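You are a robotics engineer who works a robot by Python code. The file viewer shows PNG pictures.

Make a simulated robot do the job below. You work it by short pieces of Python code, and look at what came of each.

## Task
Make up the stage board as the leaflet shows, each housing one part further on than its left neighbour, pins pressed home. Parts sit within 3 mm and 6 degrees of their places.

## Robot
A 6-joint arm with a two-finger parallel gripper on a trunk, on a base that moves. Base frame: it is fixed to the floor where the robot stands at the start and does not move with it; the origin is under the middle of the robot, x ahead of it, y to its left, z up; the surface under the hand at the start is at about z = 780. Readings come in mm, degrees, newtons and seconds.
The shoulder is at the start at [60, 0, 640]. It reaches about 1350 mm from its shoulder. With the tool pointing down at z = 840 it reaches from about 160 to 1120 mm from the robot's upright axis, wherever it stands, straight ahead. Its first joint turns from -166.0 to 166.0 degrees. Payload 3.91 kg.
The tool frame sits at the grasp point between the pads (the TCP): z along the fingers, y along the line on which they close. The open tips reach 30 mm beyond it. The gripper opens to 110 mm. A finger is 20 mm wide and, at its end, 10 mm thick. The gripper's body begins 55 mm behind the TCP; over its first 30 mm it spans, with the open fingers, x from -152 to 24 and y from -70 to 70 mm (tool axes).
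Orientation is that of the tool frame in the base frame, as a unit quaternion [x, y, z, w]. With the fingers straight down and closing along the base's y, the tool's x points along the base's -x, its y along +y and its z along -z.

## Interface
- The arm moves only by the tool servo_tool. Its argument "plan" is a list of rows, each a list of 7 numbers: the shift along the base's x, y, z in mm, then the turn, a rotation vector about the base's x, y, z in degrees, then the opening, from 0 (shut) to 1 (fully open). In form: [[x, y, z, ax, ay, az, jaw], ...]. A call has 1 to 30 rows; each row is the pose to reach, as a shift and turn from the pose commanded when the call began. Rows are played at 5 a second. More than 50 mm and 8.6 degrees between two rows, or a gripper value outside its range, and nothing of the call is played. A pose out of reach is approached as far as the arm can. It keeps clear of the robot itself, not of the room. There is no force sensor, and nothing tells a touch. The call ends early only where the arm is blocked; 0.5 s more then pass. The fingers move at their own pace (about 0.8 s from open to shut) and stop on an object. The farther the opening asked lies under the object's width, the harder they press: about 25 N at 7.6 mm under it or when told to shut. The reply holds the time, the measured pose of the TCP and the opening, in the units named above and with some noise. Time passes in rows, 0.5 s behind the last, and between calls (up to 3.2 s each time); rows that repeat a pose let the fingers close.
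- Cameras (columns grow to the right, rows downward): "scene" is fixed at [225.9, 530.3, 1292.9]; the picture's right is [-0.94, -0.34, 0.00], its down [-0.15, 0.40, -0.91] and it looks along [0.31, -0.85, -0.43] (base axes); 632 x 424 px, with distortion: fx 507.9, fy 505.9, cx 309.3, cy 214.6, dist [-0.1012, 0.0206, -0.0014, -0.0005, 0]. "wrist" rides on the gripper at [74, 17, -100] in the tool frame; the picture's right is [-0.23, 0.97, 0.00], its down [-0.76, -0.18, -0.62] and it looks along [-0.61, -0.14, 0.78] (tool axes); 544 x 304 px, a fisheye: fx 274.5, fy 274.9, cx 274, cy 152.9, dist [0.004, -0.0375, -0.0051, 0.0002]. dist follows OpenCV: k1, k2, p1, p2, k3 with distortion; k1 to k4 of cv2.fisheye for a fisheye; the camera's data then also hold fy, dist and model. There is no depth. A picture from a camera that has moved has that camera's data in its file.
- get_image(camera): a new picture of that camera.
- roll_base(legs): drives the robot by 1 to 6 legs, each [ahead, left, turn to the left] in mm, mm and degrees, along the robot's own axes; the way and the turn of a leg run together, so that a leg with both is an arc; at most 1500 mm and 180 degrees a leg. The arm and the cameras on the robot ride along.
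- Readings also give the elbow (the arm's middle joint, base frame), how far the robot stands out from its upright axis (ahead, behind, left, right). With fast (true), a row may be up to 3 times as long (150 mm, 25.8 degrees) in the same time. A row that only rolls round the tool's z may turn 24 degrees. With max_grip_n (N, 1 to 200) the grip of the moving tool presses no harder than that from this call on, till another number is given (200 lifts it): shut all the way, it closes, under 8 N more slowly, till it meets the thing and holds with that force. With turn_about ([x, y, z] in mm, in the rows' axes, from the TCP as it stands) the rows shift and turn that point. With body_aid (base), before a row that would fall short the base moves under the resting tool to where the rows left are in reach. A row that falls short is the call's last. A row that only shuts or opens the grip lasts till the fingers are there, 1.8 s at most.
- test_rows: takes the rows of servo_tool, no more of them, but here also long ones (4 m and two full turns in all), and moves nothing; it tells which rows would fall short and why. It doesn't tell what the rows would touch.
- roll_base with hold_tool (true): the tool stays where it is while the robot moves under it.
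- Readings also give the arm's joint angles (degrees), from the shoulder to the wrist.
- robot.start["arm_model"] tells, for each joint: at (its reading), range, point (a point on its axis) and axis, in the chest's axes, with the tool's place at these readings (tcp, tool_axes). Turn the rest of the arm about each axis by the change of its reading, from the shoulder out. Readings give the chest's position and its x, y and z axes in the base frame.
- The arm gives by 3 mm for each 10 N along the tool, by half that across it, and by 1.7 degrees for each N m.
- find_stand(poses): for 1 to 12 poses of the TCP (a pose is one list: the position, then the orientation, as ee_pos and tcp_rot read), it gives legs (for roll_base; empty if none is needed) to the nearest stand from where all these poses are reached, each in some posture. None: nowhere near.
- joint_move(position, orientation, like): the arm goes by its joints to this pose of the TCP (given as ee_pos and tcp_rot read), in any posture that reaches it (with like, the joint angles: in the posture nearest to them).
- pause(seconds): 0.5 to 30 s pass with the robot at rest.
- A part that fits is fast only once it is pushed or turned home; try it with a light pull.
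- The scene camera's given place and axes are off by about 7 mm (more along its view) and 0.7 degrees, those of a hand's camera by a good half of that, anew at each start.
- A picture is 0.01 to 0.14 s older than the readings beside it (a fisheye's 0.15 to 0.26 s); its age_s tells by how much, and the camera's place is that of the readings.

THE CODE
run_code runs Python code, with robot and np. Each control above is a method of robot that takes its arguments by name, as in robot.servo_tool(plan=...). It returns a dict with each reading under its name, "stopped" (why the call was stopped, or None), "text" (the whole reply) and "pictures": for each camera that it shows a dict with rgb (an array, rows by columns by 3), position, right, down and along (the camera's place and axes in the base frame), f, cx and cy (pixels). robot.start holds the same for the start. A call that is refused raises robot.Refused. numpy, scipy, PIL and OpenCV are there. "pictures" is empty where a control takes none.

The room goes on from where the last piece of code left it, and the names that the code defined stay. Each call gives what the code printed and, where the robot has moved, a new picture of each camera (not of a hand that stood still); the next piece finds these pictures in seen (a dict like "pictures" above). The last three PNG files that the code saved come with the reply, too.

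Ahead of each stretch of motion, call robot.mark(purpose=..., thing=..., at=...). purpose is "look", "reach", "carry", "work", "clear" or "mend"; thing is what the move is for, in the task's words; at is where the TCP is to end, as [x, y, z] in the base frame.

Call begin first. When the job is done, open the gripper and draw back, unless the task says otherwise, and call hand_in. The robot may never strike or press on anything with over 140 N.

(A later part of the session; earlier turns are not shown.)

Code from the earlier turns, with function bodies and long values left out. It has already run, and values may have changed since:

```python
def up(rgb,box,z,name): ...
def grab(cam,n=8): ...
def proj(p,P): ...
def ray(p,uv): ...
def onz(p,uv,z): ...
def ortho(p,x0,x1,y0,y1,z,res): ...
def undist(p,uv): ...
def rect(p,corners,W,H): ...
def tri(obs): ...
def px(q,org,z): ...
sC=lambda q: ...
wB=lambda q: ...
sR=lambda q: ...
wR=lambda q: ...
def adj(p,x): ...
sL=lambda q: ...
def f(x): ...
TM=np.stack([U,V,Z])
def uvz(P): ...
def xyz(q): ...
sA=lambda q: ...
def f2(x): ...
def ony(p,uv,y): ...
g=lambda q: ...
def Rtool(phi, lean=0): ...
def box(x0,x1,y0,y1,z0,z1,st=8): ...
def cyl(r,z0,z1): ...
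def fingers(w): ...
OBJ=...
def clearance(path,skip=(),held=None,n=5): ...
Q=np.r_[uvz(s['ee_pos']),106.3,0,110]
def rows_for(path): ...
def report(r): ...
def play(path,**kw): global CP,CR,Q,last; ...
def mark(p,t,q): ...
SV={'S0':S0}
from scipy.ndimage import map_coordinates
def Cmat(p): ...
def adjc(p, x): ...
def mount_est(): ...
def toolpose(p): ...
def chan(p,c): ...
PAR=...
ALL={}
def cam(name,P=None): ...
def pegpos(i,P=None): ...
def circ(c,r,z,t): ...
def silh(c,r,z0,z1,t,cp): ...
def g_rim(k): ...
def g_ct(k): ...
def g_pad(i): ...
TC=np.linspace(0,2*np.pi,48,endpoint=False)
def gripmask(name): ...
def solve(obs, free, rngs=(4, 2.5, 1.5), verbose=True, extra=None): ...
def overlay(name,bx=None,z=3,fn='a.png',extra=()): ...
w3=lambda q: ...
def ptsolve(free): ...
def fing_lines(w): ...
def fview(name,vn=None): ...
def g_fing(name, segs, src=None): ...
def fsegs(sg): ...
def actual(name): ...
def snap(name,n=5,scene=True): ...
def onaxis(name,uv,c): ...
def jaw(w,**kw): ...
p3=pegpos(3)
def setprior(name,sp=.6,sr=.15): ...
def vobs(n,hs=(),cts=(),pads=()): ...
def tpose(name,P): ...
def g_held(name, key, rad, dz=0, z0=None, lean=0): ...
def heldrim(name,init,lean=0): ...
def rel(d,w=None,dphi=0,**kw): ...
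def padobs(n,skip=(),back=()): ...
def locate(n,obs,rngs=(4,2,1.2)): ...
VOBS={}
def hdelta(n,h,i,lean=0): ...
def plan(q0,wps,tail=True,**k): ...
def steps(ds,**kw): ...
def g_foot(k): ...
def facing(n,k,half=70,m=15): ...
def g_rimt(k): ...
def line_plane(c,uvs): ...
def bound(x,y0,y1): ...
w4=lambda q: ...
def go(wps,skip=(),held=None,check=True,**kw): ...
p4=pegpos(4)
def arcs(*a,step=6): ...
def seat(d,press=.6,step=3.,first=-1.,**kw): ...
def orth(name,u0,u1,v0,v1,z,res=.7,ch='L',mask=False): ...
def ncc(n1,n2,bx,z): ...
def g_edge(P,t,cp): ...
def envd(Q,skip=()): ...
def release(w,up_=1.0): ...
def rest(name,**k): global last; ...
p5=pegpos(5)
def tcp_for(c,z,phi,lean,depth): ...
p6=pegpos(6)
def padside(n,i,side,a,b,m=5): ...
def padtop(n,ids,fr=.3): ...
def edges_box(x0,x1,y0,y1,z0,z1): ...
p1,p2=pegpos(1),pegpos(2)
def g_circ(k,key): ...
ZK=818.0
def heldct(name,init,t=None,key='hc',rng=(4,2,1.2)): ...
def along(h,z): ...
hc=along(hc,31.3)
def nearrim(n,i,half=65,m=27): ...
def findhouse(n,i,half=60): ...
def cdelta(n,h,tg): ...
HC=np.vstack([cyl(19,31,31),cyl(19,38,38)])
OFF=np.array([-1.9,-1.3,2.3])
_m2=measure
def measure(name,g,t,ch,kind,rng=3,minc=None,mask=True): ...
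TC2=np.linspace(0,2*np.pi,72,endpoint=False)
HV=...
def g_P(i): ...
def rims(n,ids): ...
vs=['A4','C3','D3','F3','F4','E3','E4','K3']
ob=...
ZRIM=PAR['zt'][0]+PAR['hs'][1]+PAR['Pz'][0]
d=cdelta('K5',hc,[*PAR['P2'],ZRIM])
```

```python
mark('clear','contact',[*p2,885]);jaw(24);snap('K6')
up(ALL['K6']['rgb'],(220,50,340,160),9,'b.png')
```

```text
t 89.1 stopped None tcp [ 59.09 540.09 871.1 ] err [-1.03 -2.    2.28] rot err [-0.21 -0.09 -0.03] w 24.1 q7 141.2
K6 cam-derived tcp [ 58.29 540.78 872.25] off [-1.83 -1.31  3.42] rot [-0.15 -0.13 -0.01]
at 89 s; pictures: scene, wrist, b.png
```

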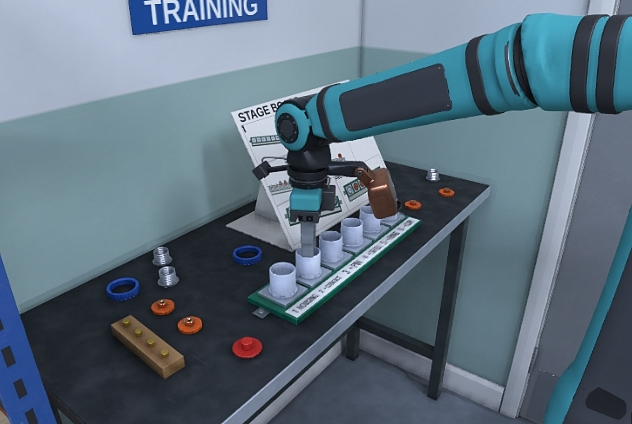

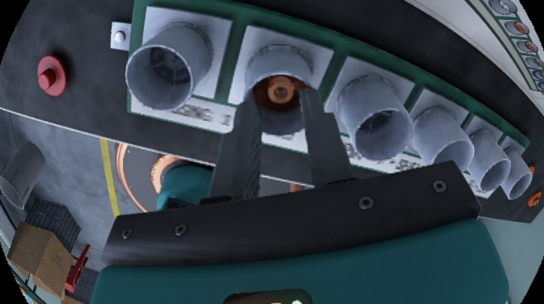

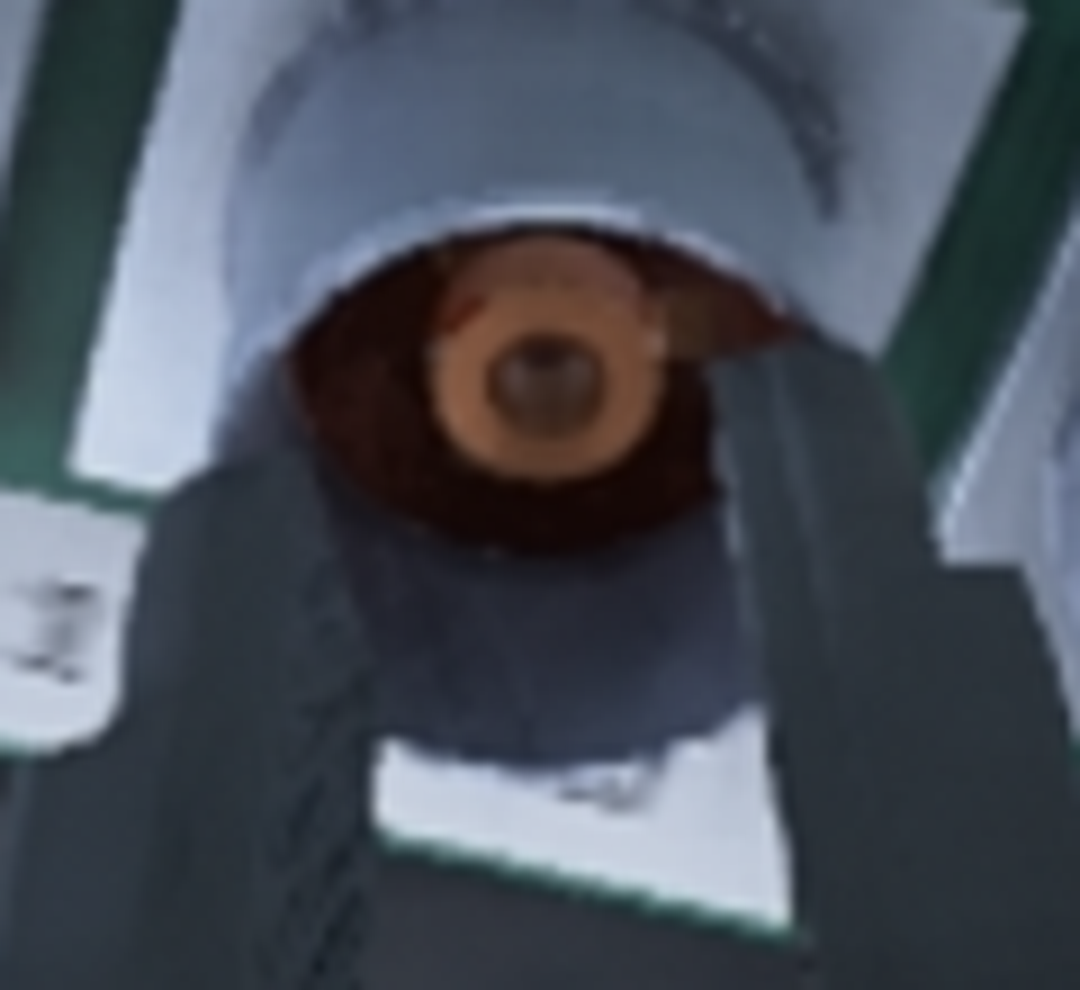

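```python
locate('K6',padtop('K6',[1,2,3,4],.22)+rims('K6',[1,3,4]))
print('stem top',onaxis('K6',px((546,383),(220,50),9),PAR['P2'])+[0,0,PAR['zt'][0]],'disc far edge',onaxis('K6',px((548,556),(220,50),9),PAR['P2']+19.1*np.array([.5,-.866]))+[0,0,PAR['zt'][0]])
def fetch_contact(k,tag,phi,via,others,pads=()):
    global OFF,hc
    c=PAR[k].copy();mark('reach','contact',[*c,ZK])
    go(via+[[*c,856,phi,0,28],[*c,838,phi,0,28]],check=3,vend=8,tail=False);rest(tag+'1',scene=False)
    locate(tag+'1',[(tag+'1',g_circ(j,'ctop'),TC,'R','out','boW') for j in [k]+others]+vobs(tag+'1',pads=pads))
    solve([(tag+'1',g_circ(k,'ctop'),TC,'R','out','boW')],[k],rngs=(2,1.5),verbose=False);c=PAR[k].copy()
    o,R=actual(tag+'1');d=np.r_[c,ZK]-(o+np.r_[(R@[0,-.4,27])[:2],0]);print('to grasp',d)
    seat(np.r_[d[:2]*.8,d[2]],press=0,step=8,first=-5);r=jaw(9);snap(tag+'2',scene=False)
    hc=heldct(tag+'2',[0,-.4,31.5]);print('on ray at 31.4',along(hc,31.4));overlay(tag+'2',(220,50,340,160),7,'a.png');del OBJ[k]
    assert 14<r['width']<16.5
def carry_contact(i,tag,phi,via,nb):
    global OFF
    P=PAR['P%d'%i];o=(TM@Rtool(phi))@hc;t=P-o[:2];ZH=ZRIM+31.3+10.5;mark('carry','contact',[*t,ZRIM+31.3])
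    go([[*(Q[:2]+OFF[:2]),872,Q[3],0,9]]+via+[[*t,ZH+11,phi,0,9],[*t,ZH,phi,0,9]],held=HC,check=2,vend=7,tail=False,blend=18);rest(tag+'3')
    return look_contact(tag+'3',i,nb)
def look_contact(n,i,nb):
    locate(n,padtop(n,sorted(nb+[i]),.22)+rims(n,nb));d=cdelta(n,hc,[*PAR['P%d'%i],ZRIM])
    solve.obs=[];overlay(n,(220,50,340,160),8,'b.png',[circ(PAR['P%d'%i],r_,ZRIM,TC2)[0] for r_ in(20,21.6)]);return d
OFF=np.array([-2.0,-.8,2.4])
fetch_contact('c5','L',-60,[[*(Q[:2]+OFF[:2]),892,-60,0,26],[-60,575,888,-60,0,28]],['c4'])
```

```text
K6 n 163 mad 0.25 tcp [ 58.01 541.02 872.63] off [-2.11 -1.07  3.81] vs read [-1.08  0.93  1.53] rot [-0.12 -0.   -0.07]
stem top [  0.98   0.35 823.58] disc far edge [ -2.66  -0.94 815.63]
10 rows; clear [((11.4, 0), ('fing', 'P2')), ((15.0, 9), ('fing', 'c5')), ((18.9, 2), ('fing', 'P1'))]
t 91.7 stopped None tcp [-167.21  612.07  838.8 ] err [-3.64 -0.64  3.2 ] rot err [-0.29  0.38 -0.15] w 26.9 q7 164.9
L1 cam-derived tcp [-167.69  611.89  837.69] off [-4.12 -0.83  2.09] rot [-0.21  0.25 -0.07]
L1 n 49 mad 0.36 tcp [-166.36  612.36  837.82] off [-2.79 -0.36  2.22] vs read [ 0.34  0.24 -0.78] rot [-0.12  0.22 -0.26]
to grasp [  1.33  -0.4  -19.82]
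t 93.2 stopped None tcp [-164.34  610.1   818.8 ] err [-1.83 -2.3   3.02] rot err [-0.18  0.42 -0.15] w 26.9 q7 164.7
t 94.0 stopped None tcp [-164.39  609.56  818.4 ] err [-1.88 -2.84  2.62] rot err [-0.29  0.38 -0.15] w 15.1 q7 164.7
L2 cam-derived tcp [-165.01  610.14  818.11] off [-2.5  -2.25  2.33] rot [-0.27  0.37  0.02]
L2 held disc in tool [ 0.49 -0.36 32.54] n 33 mad 0.20
on ray at 31.4 [ 1.13 -0.23 31.4 ]
at 94 s; pictures: scene, wrist, a.png
```

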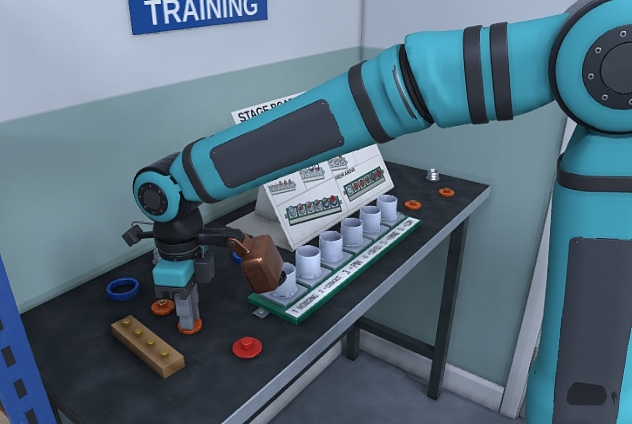

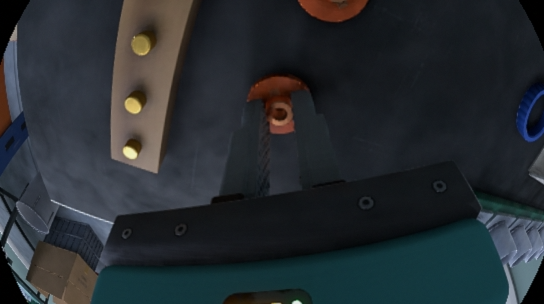

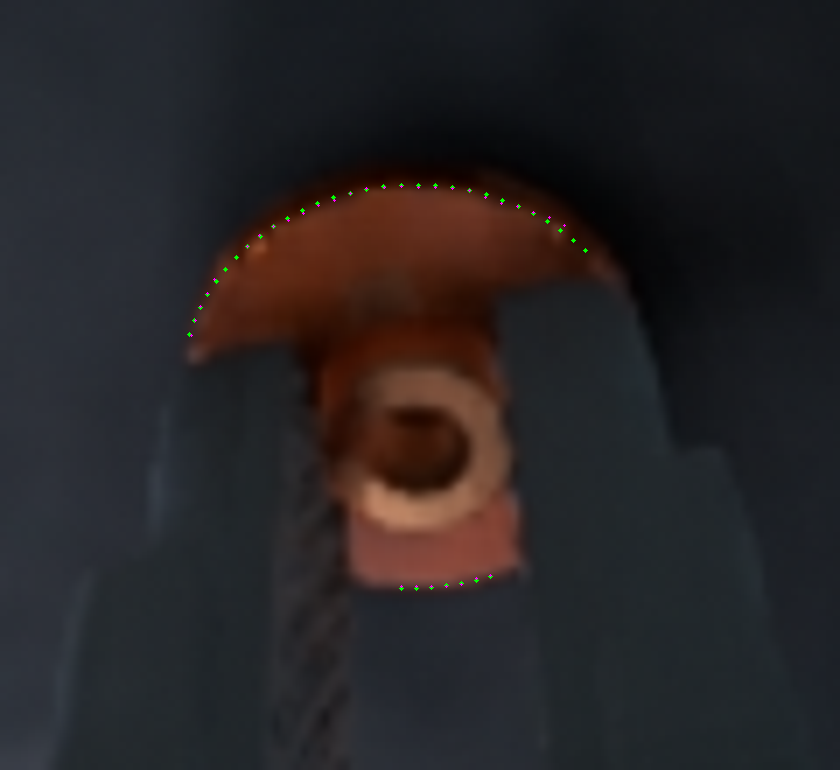

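```python
hc=along(hc,32.2);OFF=np.array([-2.1,-.7,3.0])
d=carry_contact(3,'L',-60,[[-60,580,900,-60,0,9],[p3[0]-35,548,900,-60,0,9]],[1,2,4,5])
```

```text
13 rows; clear [((3.6, 12), ('held', 'P3')), ((11.6, 12), ('fing', 'P3')), ((12.4, 0), ('held', 'table'))]
t 97.1 stopped None tcp [130.22 541.62 881.5 ] err [-1.94 -0.49  1.88] rot err [-0.05  0.11  0.08] w 15.0 q7 132.9
L3 cam-derived tcp [129.7  541.14 881.09] off [-2.47 -0.97  1.48] rot [-0.08  0.04 -0.03]
L3 n 224 mad 0.29 tcp [130.25 541.11 881.77] off [-1.91 -1.    2.15] vs read [ 0.13 -0.48  0.27] rot [-0.12 -0.08 -0.08]
delta [-0.24  0.36 -8.75]
at 98 s; pictures: scene, wrist, b.png
```

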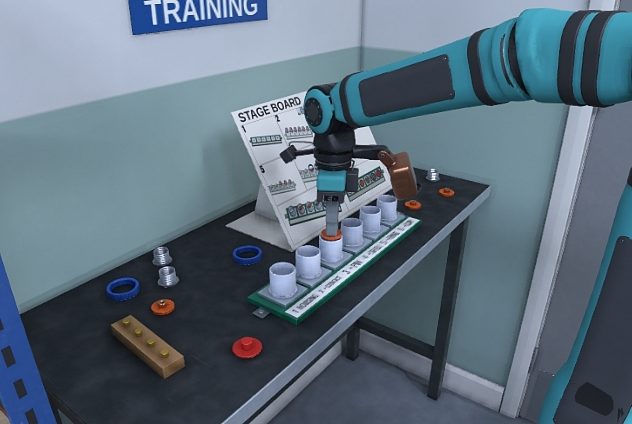

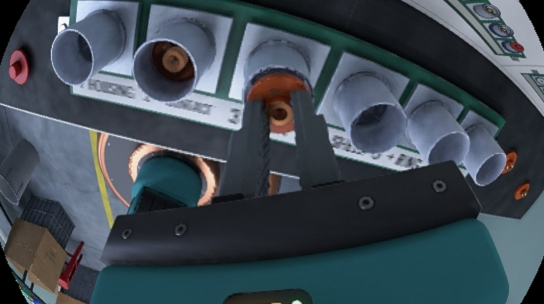

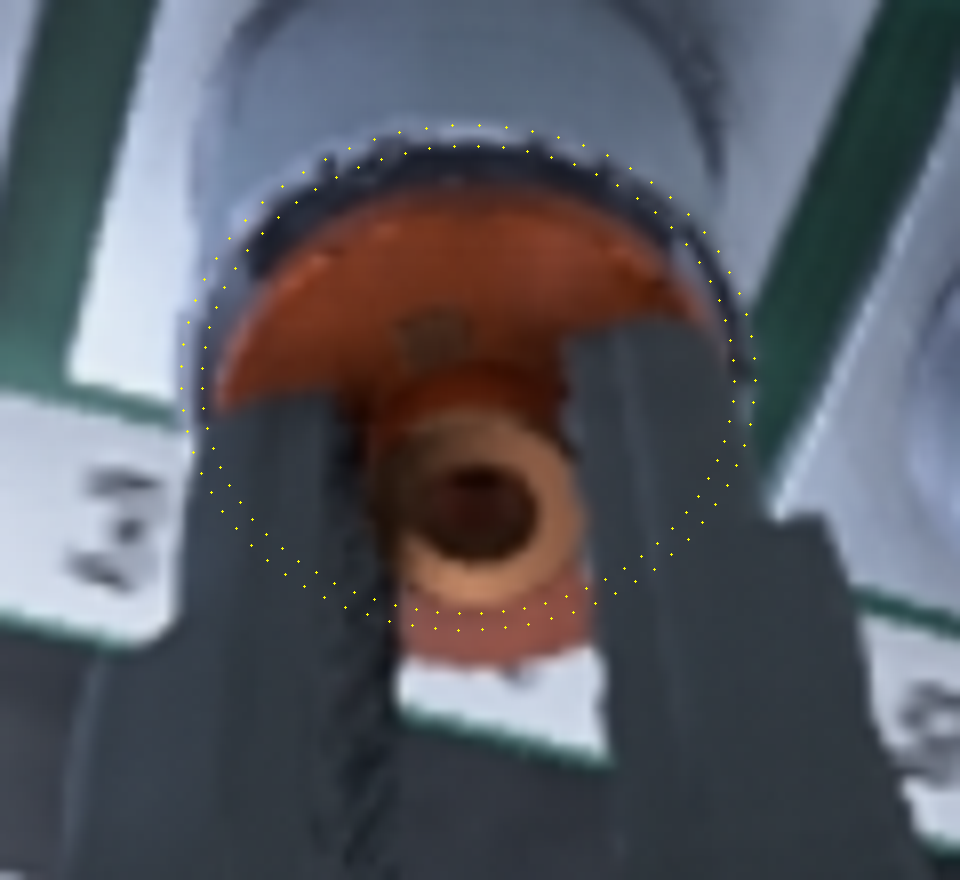

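```python
def insert_contact(d,i,tag,nb,prev):
    off0=actual(prev)[0][2]-Q[2];press=hc[2]-31.4
    seat(np.r_[d[:2]*.7,d[2]],press=press,step=2.2,first=-.6);snap(tag+'4');d=look_contact(tag+'4',i,nb);rise=actual(tag+'4')[0][2]-Q[2]-off0;print('rise',rise)
    if rise<1.3 and d[2]>-1.3:
        mark('clear','contact',[*PAR['P%d'%i],892]);jaw(24);snap(tag+'5',scene=False);up(ALL[tag+'5']['rgb'],(130,30,440,170),5,'c.png');return True
    print('NOT released');return False
insert_contact(d,3,'L',[1,2,4,5],'L3')
```

```text
t 99.0 stopped None tcp [128.79 541.51 872.6 ] err [-3.2  -0.85  2.53] rot err [-0.11 -0.05  0.08] w 15.0 q7 133.0
L4 cam-derived tcp [130.24 541.74 872.45] off [-1.75 -0.62  2.38] rot [-0.12  0.05 -0.08]
L4 n 217 mad 0.29 tcp [129.52 541.25 874.23] off [-2.47 -1.11  4.17] vs read [ 0.73 -0.26  1.63] rot [-0.19 -0.04 -0.1 ]
delta [ 0.51  0.26 -1.21]
rise 2.014373935141407
NOT released
at 99 s; pictures: scene, wrist, b.png
```

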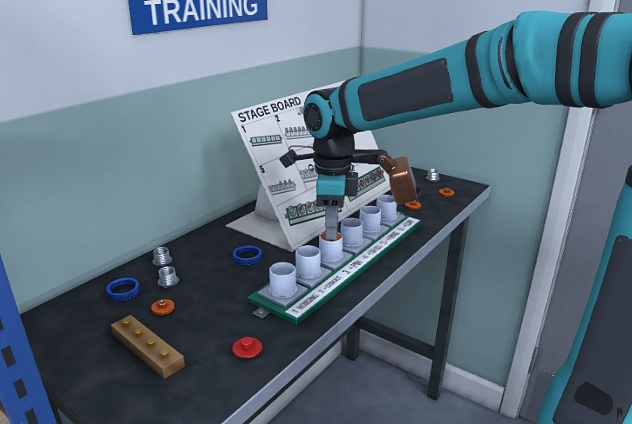

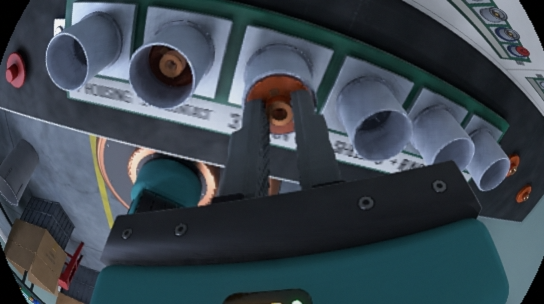

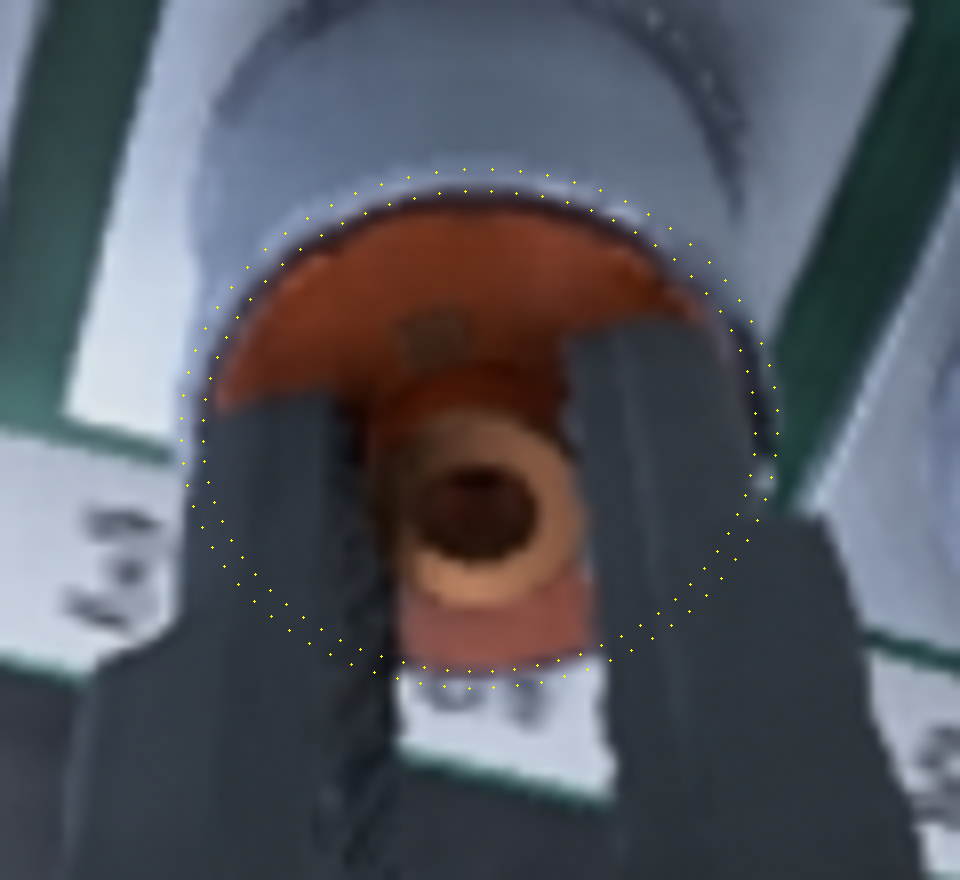

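```python
def insert_contact(d,i,tag,nb):
    press=hc[2]-31.4
    seat(np.r_[d[:2]*.7,d[2]],press=press,step=2.2,first=-.6);snap(tag+'4');d=look_contact(tag+'4',i,nb)
    if d[2]>-3.3:
        mark('clear','contact',[*PAR['P%d'%i],892]);jaw(24);snap(tag+'5',scene=False);up(ALL[tag+'5']['rgb'],(130,30,440,170),5,'c.png');return True
    print('NOT released');return False
mark('clear','contact',[*p3,892]);jaw(24);snap('L5',scene=False);up(ALL['L5']['rgb'],(130,30,440,170),5,'c.png')
OFF=np.array([-2.4,-.8,2.4])
fetch_contact('c4','M',-60,[[*(Q[:2]+OFF[:2]),892,-60,0,26],[-90,645,880,-60,0,28]],[])
```

```text
t 99.6 stopped None tcp [128.9  541.13 872.5 ] err [-3.09 -1.23  2.43] rot err [-0.11 -0.05  0.08] w 23.6 q7 133.0
L5 cam-derived tcp [130.38 541.39 872.31] off [-1.61 -0.98  2.24] rot [-0.18  0.08 -0.07]
12 rows; clear [((12.8, 0), ('fing', 'P3')), ((15.0, 11), ('fing', 'c4')), ((17.7, 2), ('fing', 'P2'))]
t 102.4 stopped None tcp [-160.92  683.92  837.  ] err [-2.56 -2.22  1.4 ] rot err [-0.26  0.02  0.08] w 28.1 q7 162.7
M1 cam-derived tcp [-160.53  684.69  837.77] off [-2.17 -1.46  2.17] rot [-0.28 -0.03  0.21]
M1 n 35 mad 0.24 tcp [-160.74  684.9   837.52] off [-2.38 -1.24  1.92] vs read [-0.07  1.11  0.42] rot [-0.23 -0.01  0.15]
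to grasp [  0.33   0.76 -19.52]
t 104.0 stopped None tcp [-160.61  683.91  817.8 ] err [-2.51 -2.84  1.72] rot err [-0.26  0.02  0.19] w 28.1 q7 162.6
t 104.7 stopped None tcp [-160.57  684.13  817.5 ] err [-2.47 -2.62  1.42] rot err [-0.26  0.02  0.08] w 15.1 q7 162.6
M2 cam-derived tcp [-162.19  685.49  816.96] off [-4.1  -1.26  0.88] rot [-0.24  0.14  0.2 ]
M2 held disc in tool [ 0.07 -0.8  32.48] n 35 mad 0.34
on ray at 31.4 [ 0.68 -0.68 31.4 ]
at 105 s; pictures: scene, wrist, c.png, a.png
```

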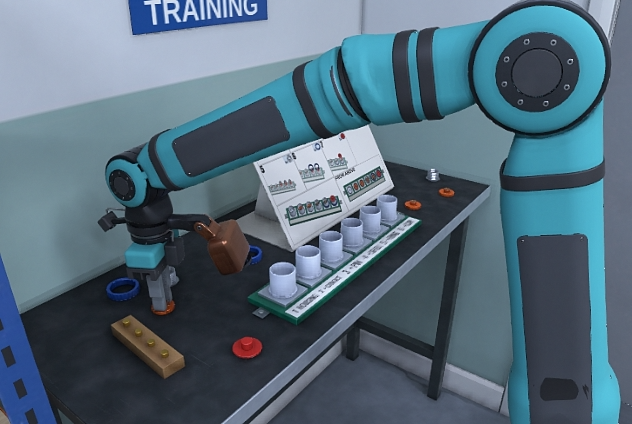

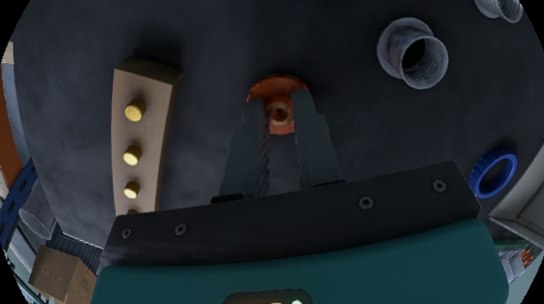

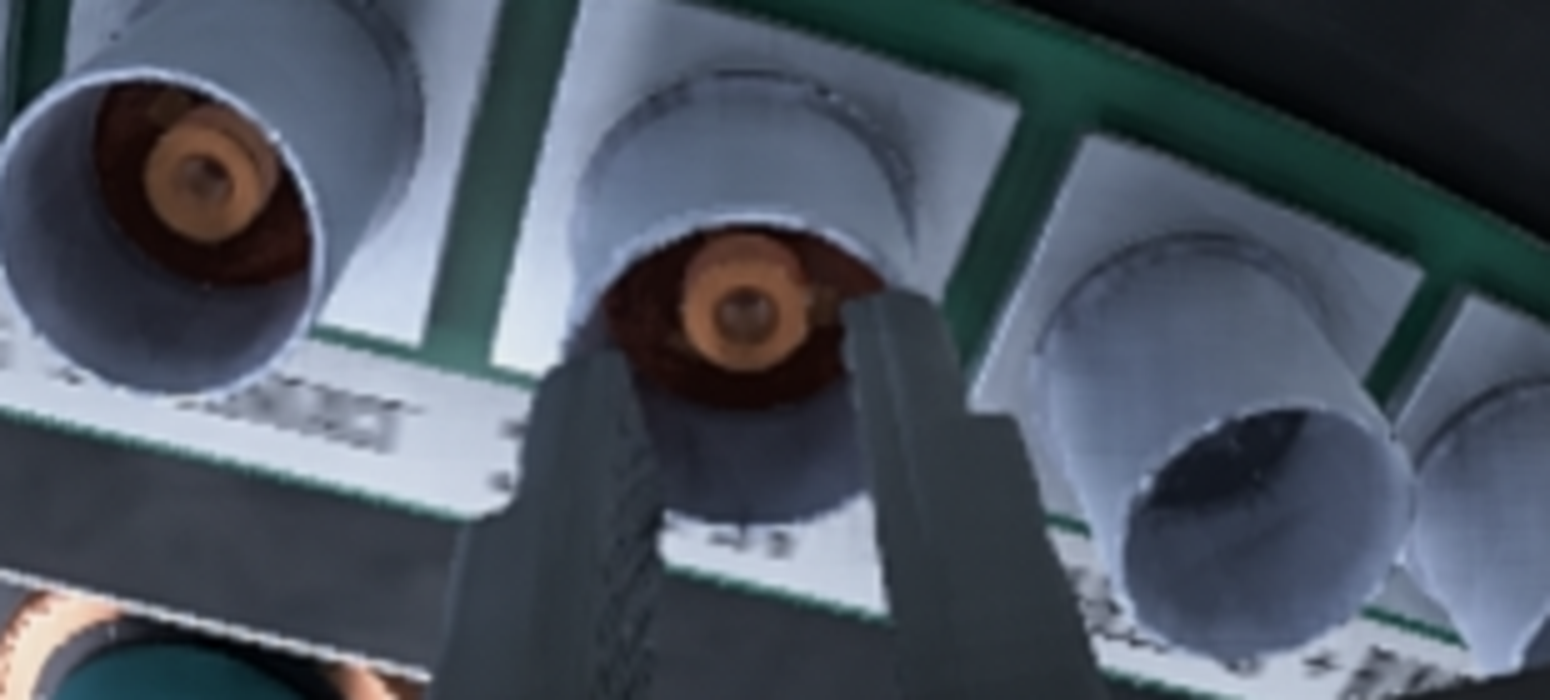

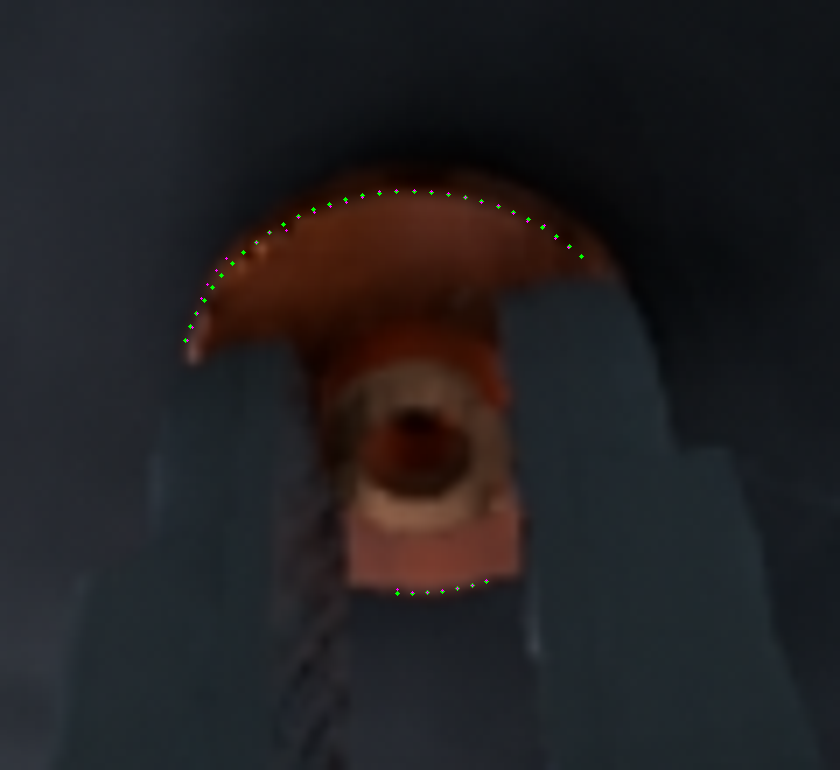

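```python
hc=np.array([.6,-.4,31.8]);OFF=np.array([-2.0,-1.0,2.4])
d=carry_contact(4,'M',-60,[[-70,610,900,-60,0,9],[p4[0]-40,548,900,-60,0,9]],[2,3,5])
if np.hypot(*d[:2])<1.1: insert_contact(d,4,'M',[2,3,5])
```

```text
15 rows; clear [((3.6, 14), ('held', 'P4')), ((11.6, 14), ('fing', 'P4')), ((12.6, 0), ('held', 'table'))]
t 108.2 stopped None tcp [204.17 540.63 880.3 ] err [ 0.25 -0.55  0.08] rot err [-0.3   0.12  0.19] w 15.1 q7 125.3
M3 cam-derived tcp [202.15 541.04 880.54] off [-1.77 -0.14  0.33] rot [-0.3   0.13  0.1 ]
M3 n 161 mad 0.26 tcp [202.83 541.06 881.87] off [-1.09 -0.12  1.65] vs read [-1.23  0.05  1.97] rot [-0.38  0.29 -0.03]
delta [-0.75 -0.68 -9.25]
t 110.4 stopped None tcp [202.98 539.35 871.3 ] err [-0.41 -1.36  0.73] rot err [-0.3   0.12  0.08] w 15.1 q7 125.3
M4 cam-derived tcp [201.76 539.48 872.59] off [-1.63 -1.23  2.02] rot [-0.43  0.19  0.06]
M4 n 166 mad 0.28 tcp [202.25 540.74 873.39] off [-1.14  0.03  2.83] vs read [-0.73  1.39  2.09] rot [-0.35  0.34 -0.05]
delta [-0.15 -0.36 -0.78]
t 111.1 stopped None tcp [202.64 539.46 871.5 ] err [-0.75 -1.25  0.93] rot err [-0.5   0.29  0.08] w 24.1 q7 125.4
M5 cam-derived tcp [201.45 539.69 872.67] off [-1.94 -1.01  2.11] rot [-0.49  0.19  0.06]
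at 111 s; pictures: scene, wrist, b.png, c.png
```

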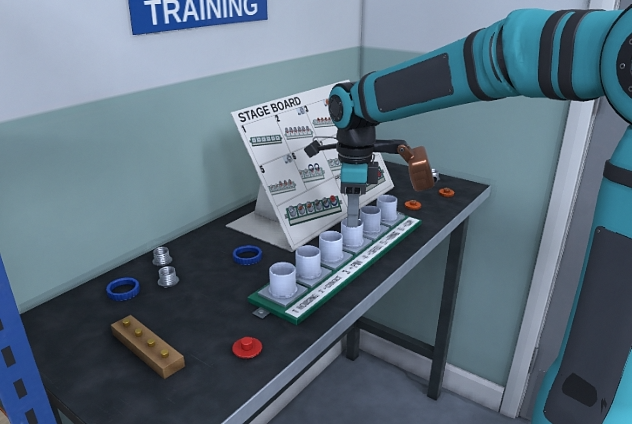

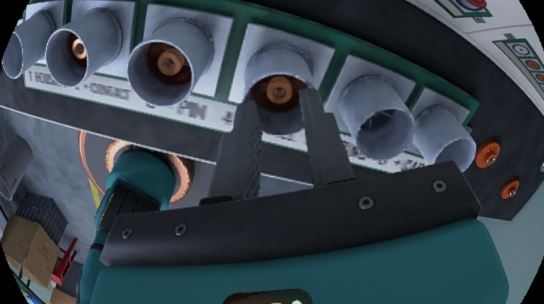

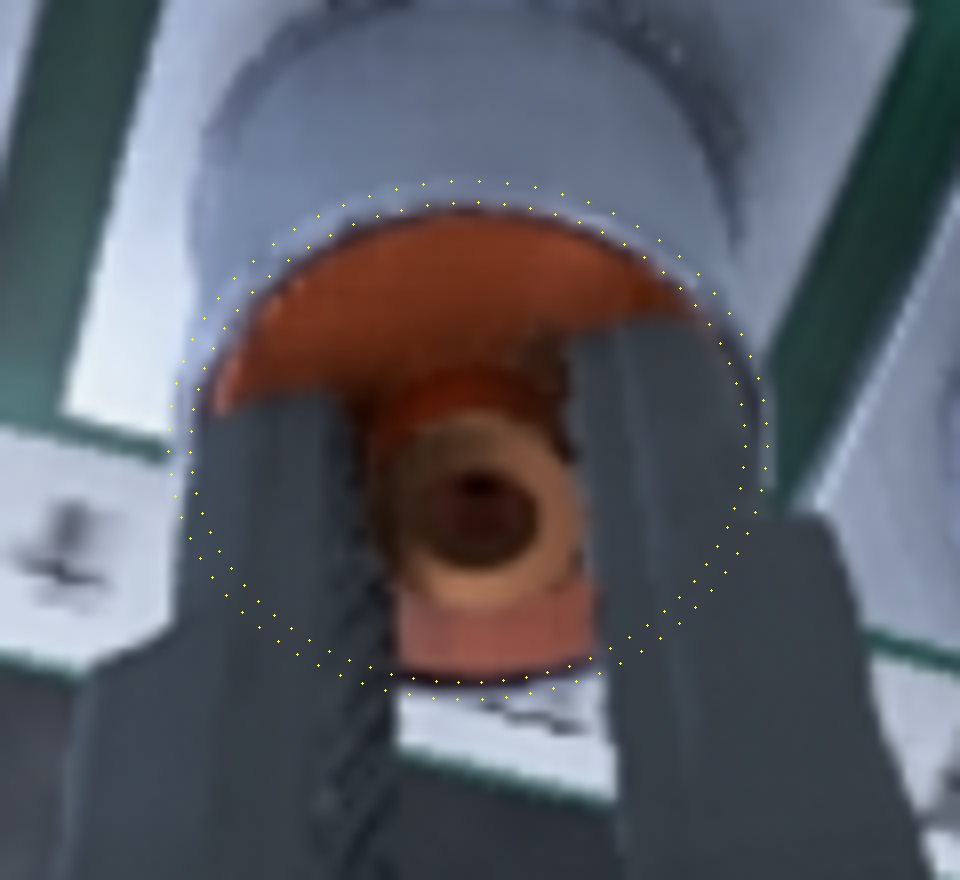

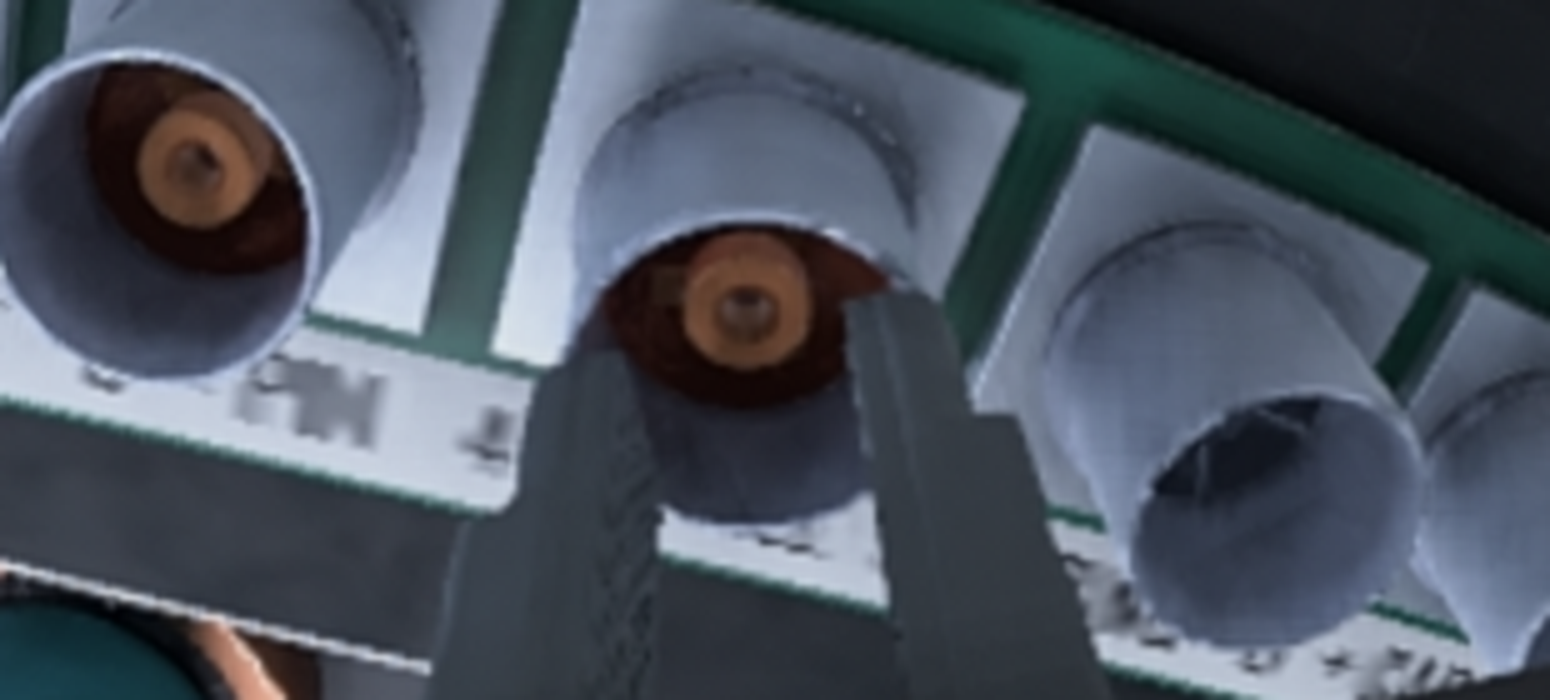

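```python
OFF=np.array([-2.6,-1.4,2.2])
fetch_contact('c2','N',-62,[[*(Q[:2]+OFF[:2]),892,-60,0,26],[520,508,888,-62,0,28]],['c1'],pads=[])
PAR['P6']=pegpos(6).copy();solve(rims('M3',[6])+rims('M4',[6])+rims('L3',[6])+rims('L4',[6]),['P6'],rngs=(3,2,1.2),verbose=False);print(PAR['P6']-pegpos(6))
```

```text
14 rows; clear [((12.6, 0), ('fing', 'P4')), ((14.0, 13), ('fing', 'c2')), ((19.0, 5), ('fing', 'P6'))]
t 114.3 stopped None tcp [588.03 500.25 838.2 ] err [-0.82  0.4   2.4 ] rot err [-0.09  0.21  0.23] w 27.4 q7 97.8
N1 cam-derived tcp [587.   498.71 838.2 ] off [-1.85 -1.14  2.4 ] rot [-0.11  0.17  0.28]
N1 n 64 mad 0.19 tcp [587.07 499.35 838.53] off [-1.78 -0.5   2.73] vs read [-1.   -1.12  0.43] rot [-0.14  0.27  0.2 ]
to grasp [ -0.28  -0.63 -20.53]
t 115.9 stopped None tcp [588.32 498.56 818.  ] err [-0.31 -0.79  2.73] rot err [-0.09  0.21  0.23] w 27.4 q7 97.7
t 117.1 stopped None tcp [589.05 499.61 816.  ] err [0.42 0.26 0.73] rot err [-0.24  0.28 -0.22] w 14.9 q7 98.3
N2 cam-derived tcp [585.95 499.47 817.55] off [-2.67  0.12  2.28] rot [-0.24  0.21 -0.15]
N2 held disc in tool [ 0.47 -0.6  31.26] n 36 mad 0.35
on ray at 31.4 [ 0.39 -0.62 31.4 ]
[-0.2   0.58]
at 117 s; pictures: scene, wrist, a.png
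```

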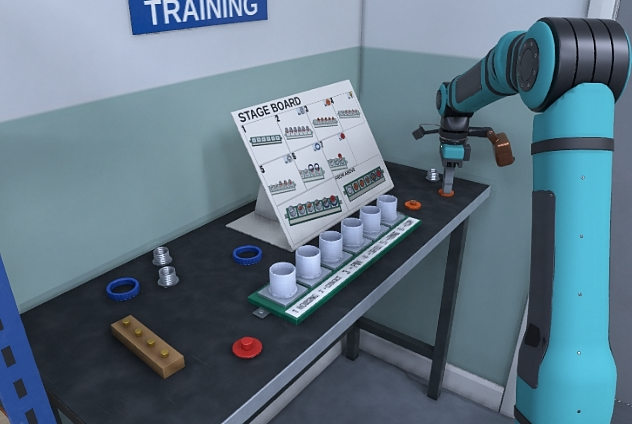

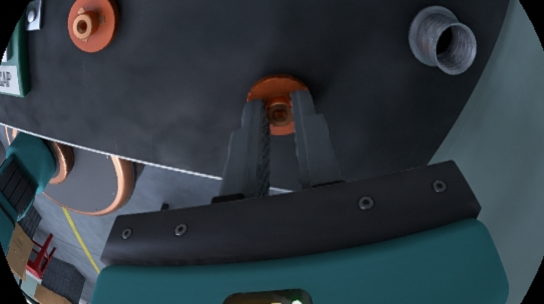

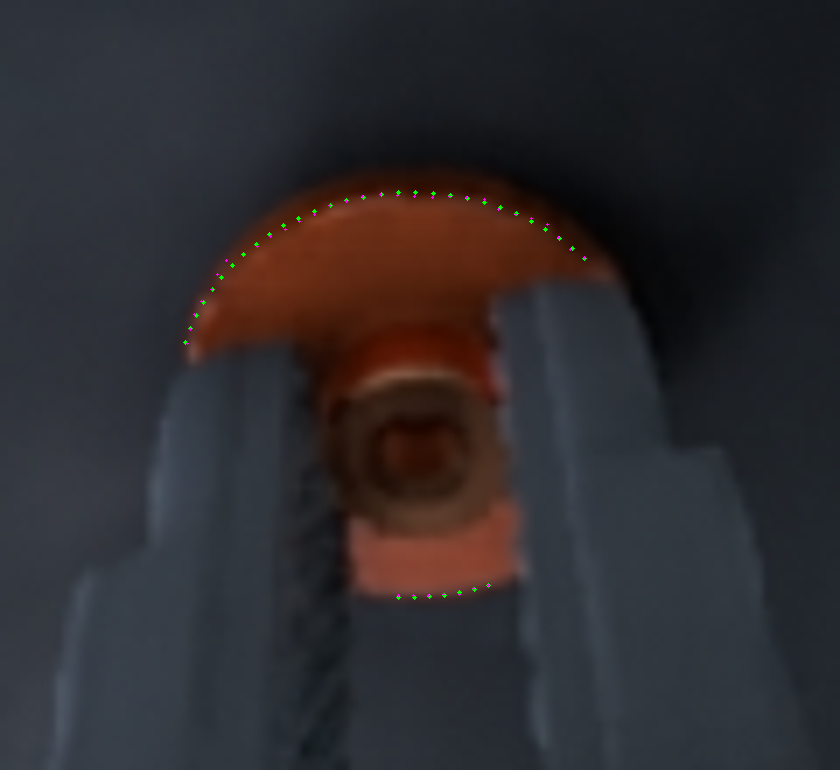

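```python
hc=np.array([.4,-.5,31.4]);OFF=np.array([-2.0,-1.3,2.3])
d=carry_contact(5,'N',-62,[[480,520,898,-62,0,9],[p5[0]+40,538,900,-62,0,9]],[3,4,6])
if np.hypot(*d[:2])<1.1: insert_contact(d,5,'N',[3,4,6])
```

```text
13 rows; clear [((3.6, 12), ('held', 'P5')), ((11.6, 0), ('held', 'table')), ((11.6, 12), ('fing', 'P5'))]
t 120.1 stopped None tcp [275.27 540.48 882.4 ] err [-1.53 -1.89  2.08] rot err [-0.24  0.28 -0.22] w 14.9 q7 120.9
N3 cam-derived tcp [274.17 540.73 881.75] off [-2.62 -1.64  1.43] rot [-0.24  0.21 -0.19]
N3 n 178 mad 0.25 tcp [275.12 541.21 883.31] off [-1.68 -1.17  2.99] vs read [0.25 0.42 0.81] rot [-0.24  0.13 -0.34]
delta [ -0.25  -0.01 -11.09]
t 122.2 stopped None tcp [276.09 541.24 871.7 ] err [-0.53 -1.12  2.48] rot err [-0.24  0.28 -0.22] w 14.9 q7 121.0
N4 cam-derived tcp [275.65 542.06 872.1 ] off [-0.97 -0.31  2.87] rot [-0.19  0.16 -0.21]
N4 n 174 mad 0.26 tcp [275.27 540.69 873.86] off [-1.35 -1.68  4.63] vs read [-0.81 -0.55  2.16] rot [-0.27  0.15 -0.34]
delta [-0.39  0.53 -1.64]
t 122.7 stopped None tcp [274.33 540.83 871.2 ] err [-2.29 -1.53  1.98] rot err [-0.24  0.28 -0.22] w 23.8 q7 121.1
N5 cam-derived tcp [274.   541.26 872.37] off [-2.62 -1.11  3.15] rot [-0.23  0.11 -0.19]
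at 123 s; pictures: scene, wrist, b.png, c.png
```

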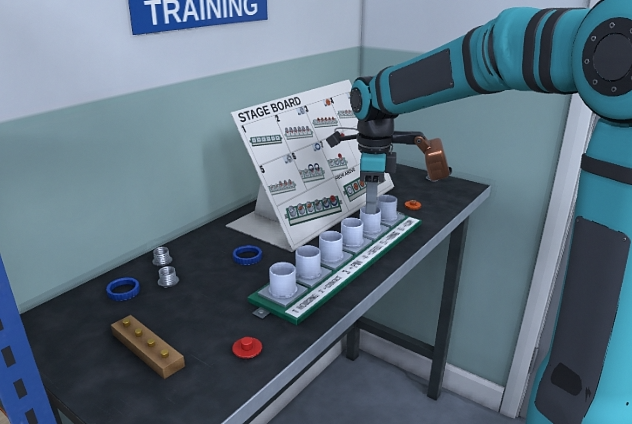

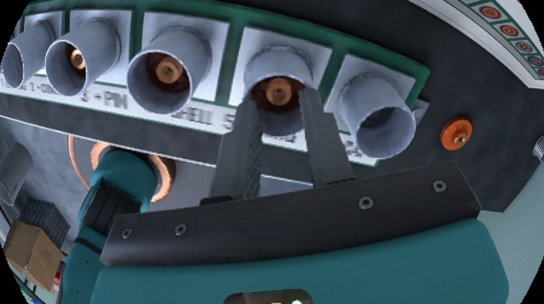

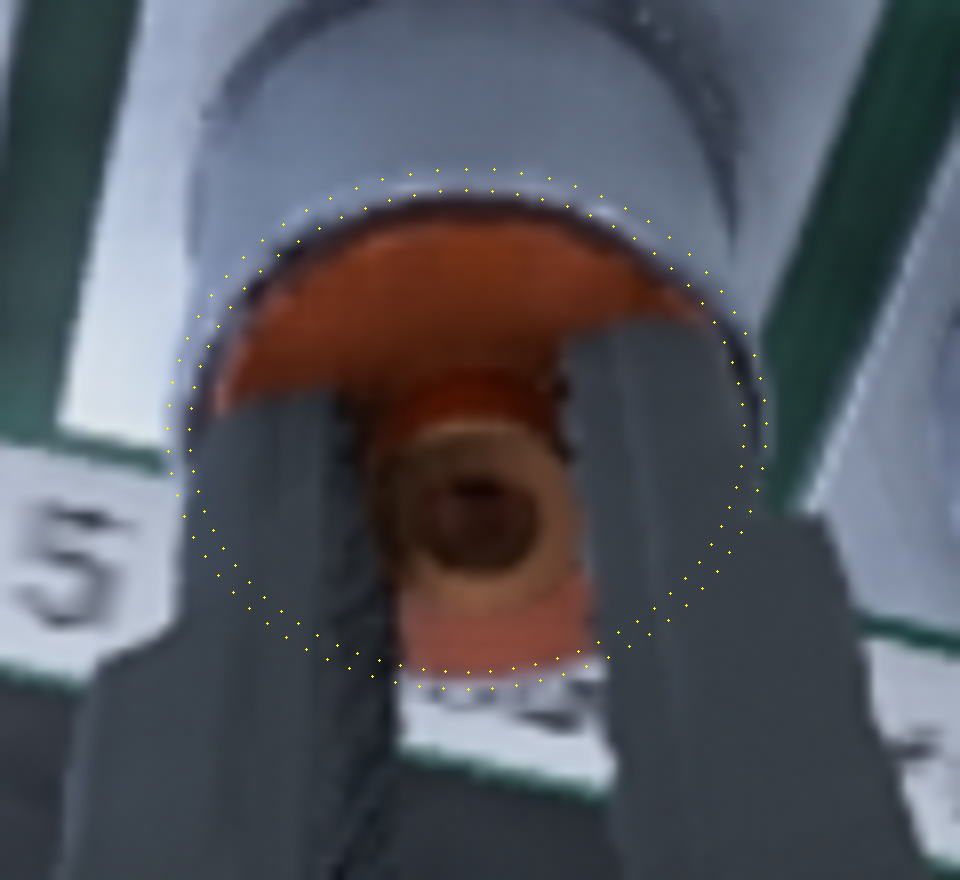

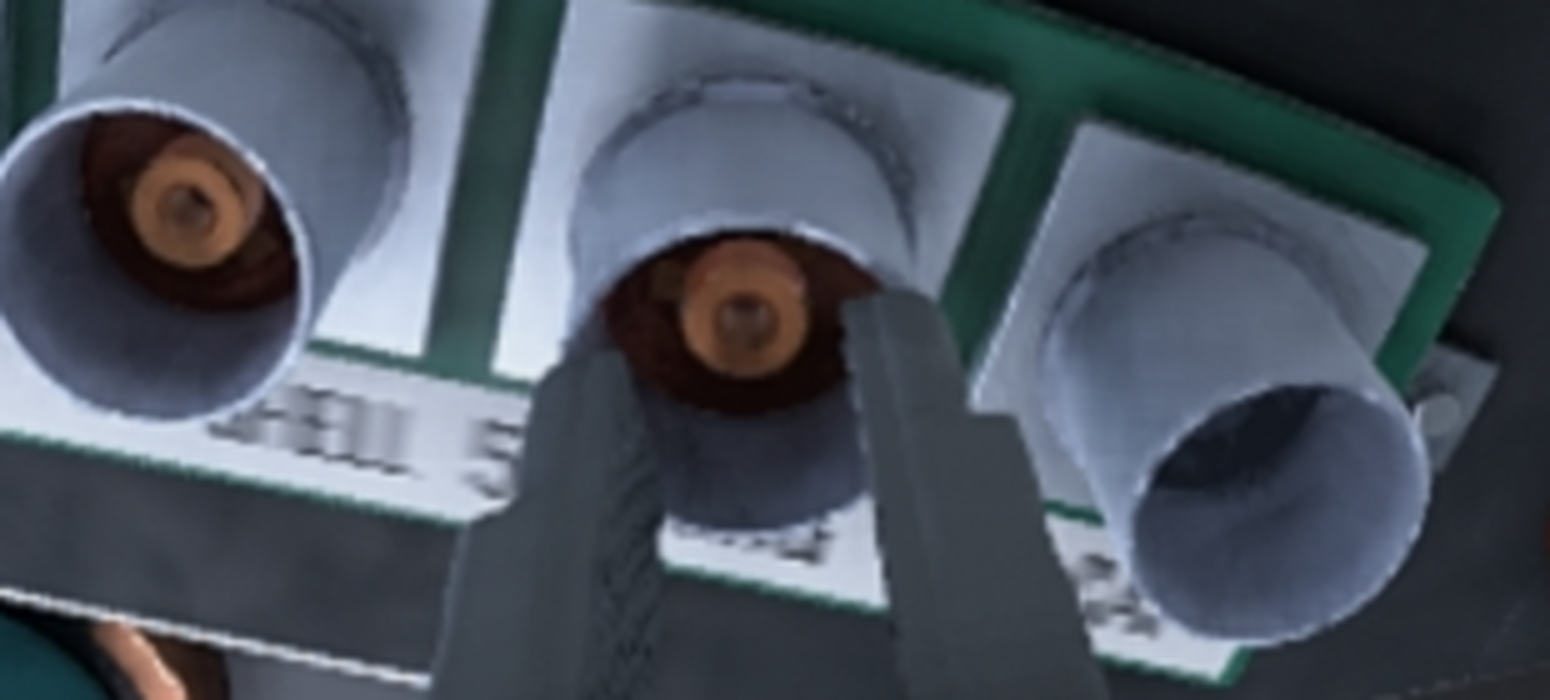

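```python
OFF=np.array([-1.9,-.9,2.5])
fetch_contact('c1','O',-62,[[*(Q[:2]+OFF[:2]),890,-62,0,26],[440,535,886,-62,0,28]],['c2'][:0],pads=[])
PAR['P6']=pegpos(6).copy();solve(rims('N3',[6])+rims('N4',[6]),['P6'],rngs=(3,2,1.2),verbose=False);print(PAR['P6']-pegpos(6))
```

```text
9 rows; clear [((11.9, 0), ('fing', 'P5')), ((14.0, 8), ('fing', 'c1')), ((16.3, 3), ('fing', 'P6'))]
t 124.9 stopped None tcp [465.33 531.15 838.3 ] err [-1.96 -2.71  2.8 ] rot err [-0.3   0.13  0.01] w 27.3 q7 106.5
O1 cam-derived tcp [464.16 530.35 837.77] off [-3.12 -3.51  2.27] rot [-0.3   0.09  0.01]
O1 n 35 mad 0.21 tcp [464.86 531.57 838.76] off [-2.42 -2.29  3.26] vs read [-0.37  0.45  0.16] rot [-0.25  0.04  0.02]
to grasp [  0.89   1.68 -20.76]
t 126.3 stopped None tcp [464.19 533.63 817.1 ] err [-3.82 -1.58  2.36] rot err [-0.3   0.13  0.01] w 27.3 q7 106.6
t 127.3 stopped None tcp [464.31 533.56 817.4 ] err [-3.69 -1.64  2.66] rot err [-0.45  0.19  0.01] w 15.1 q7 106.7
O2 cam-derived tcp [464.51 532.68 816.78] off [-3.49 -2.52  2.04] rot [-0.49  0.2   0.06]
O2 held disc in tool [-0.19 -0.34 31.76] n 35 mad 0.28
on ray at 31.4 [ 0.01 -0.3  31.4 ]
[-0.33  0.51]
at 127 s; pictures: scene, wrist, a.png
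```

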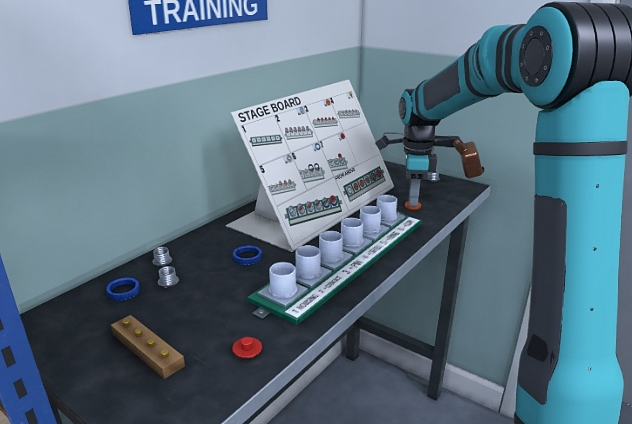

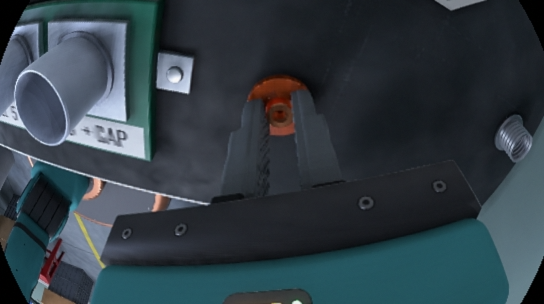

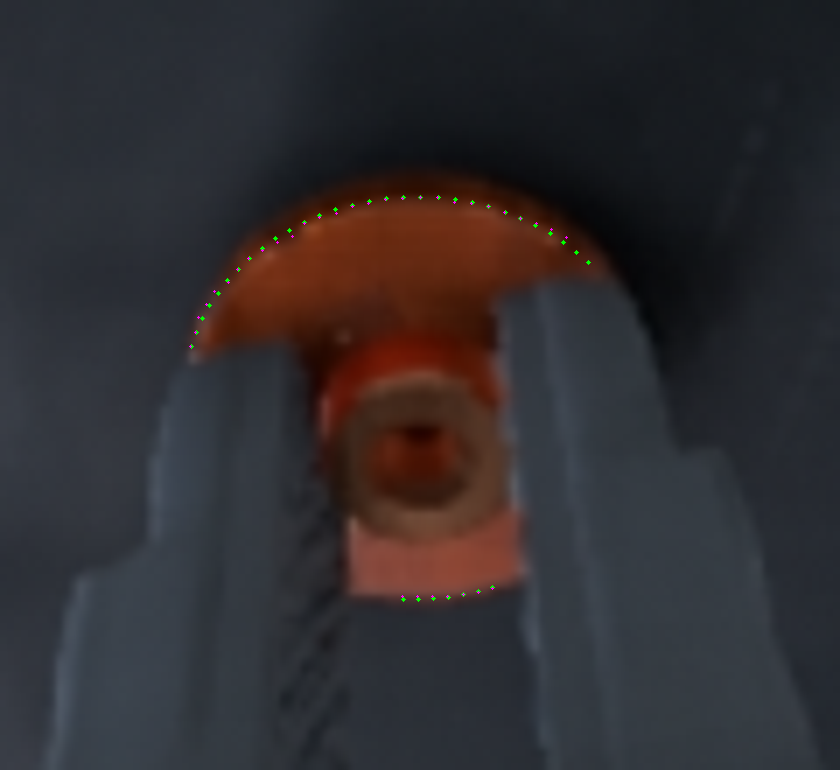

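```python
hc=np.array([-.05,-.35,31.5]);OFF=np.array([-1.9,-1.3,2.6])
d=carry_contact(6,'O',-62,[[420,536,898,-62,0,9],[p6[0]+25,539,899,-62,0,9]],[3,4,5])
if np.hypot(*d[:2])<1.1: insert_contact(d,6,'O',[3,4,5])
```

```text
9 rows; clear [((3.6, 8), ('held', 'P6')), ((10.2, 0), ('held', 'table')), ((11.6, 8), ('fing', 'P6'))]
t 129.4 stopped None tcp [345.13 541.01 882.6 ] err [-2.44 -1.25  2.58] rot err [-0.45  0.19  0.01] w 15.1 q7 115.1
O3 cam-derived tcp [344.88 541.16 882.49] off [-2.7  -1.1   2.48] rot [-0.44  0.27  0.01]
O3 n 143 mad 0.26 tcp [345.88 542.09 883.41] off [-1.69 -0.17  3.39] vs read [0.66 1.05 0.51] rot [-0.51  0.3  -0.05]
delta [ -0.04  -0.85 -11.09]
t 131.4 stopped None tcp [344.34 541.93 871.7 ] err [-3.2   0.26  2.88] rot err [-0.45  0.19  0.01] w 15.1 q7 115.1
O4 cam-derived tcp [343.7  542.24 871.62] off [-3.84  0.57  2.8 ] rot [-0.45  0.21  0.  ]
O4 n 133 mad 0.25 tcp [346.35 541.57 873.21] off [-1.19 -0.1   4.39] vs read [ 2.01 -0.35  1.51] rot [-0.62  0.31 -0.02]
delta [-0.51 -0.27 -0.9 ]
t 131.9 stopped None tcp [346.08 540.25 872.4 ] err [-1.46 -1.42  3.58] rot err [-0.21 -0.09  0.01] w 24.1 q7 115.2
O5 cam-derived tcp [344.83 540.65 871.28] off [-2.72 -1.02  2.45] rot [-0.21 -0.27  0.01]
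at 132 s; pictures: scene, wrist, b.png, c.png
```

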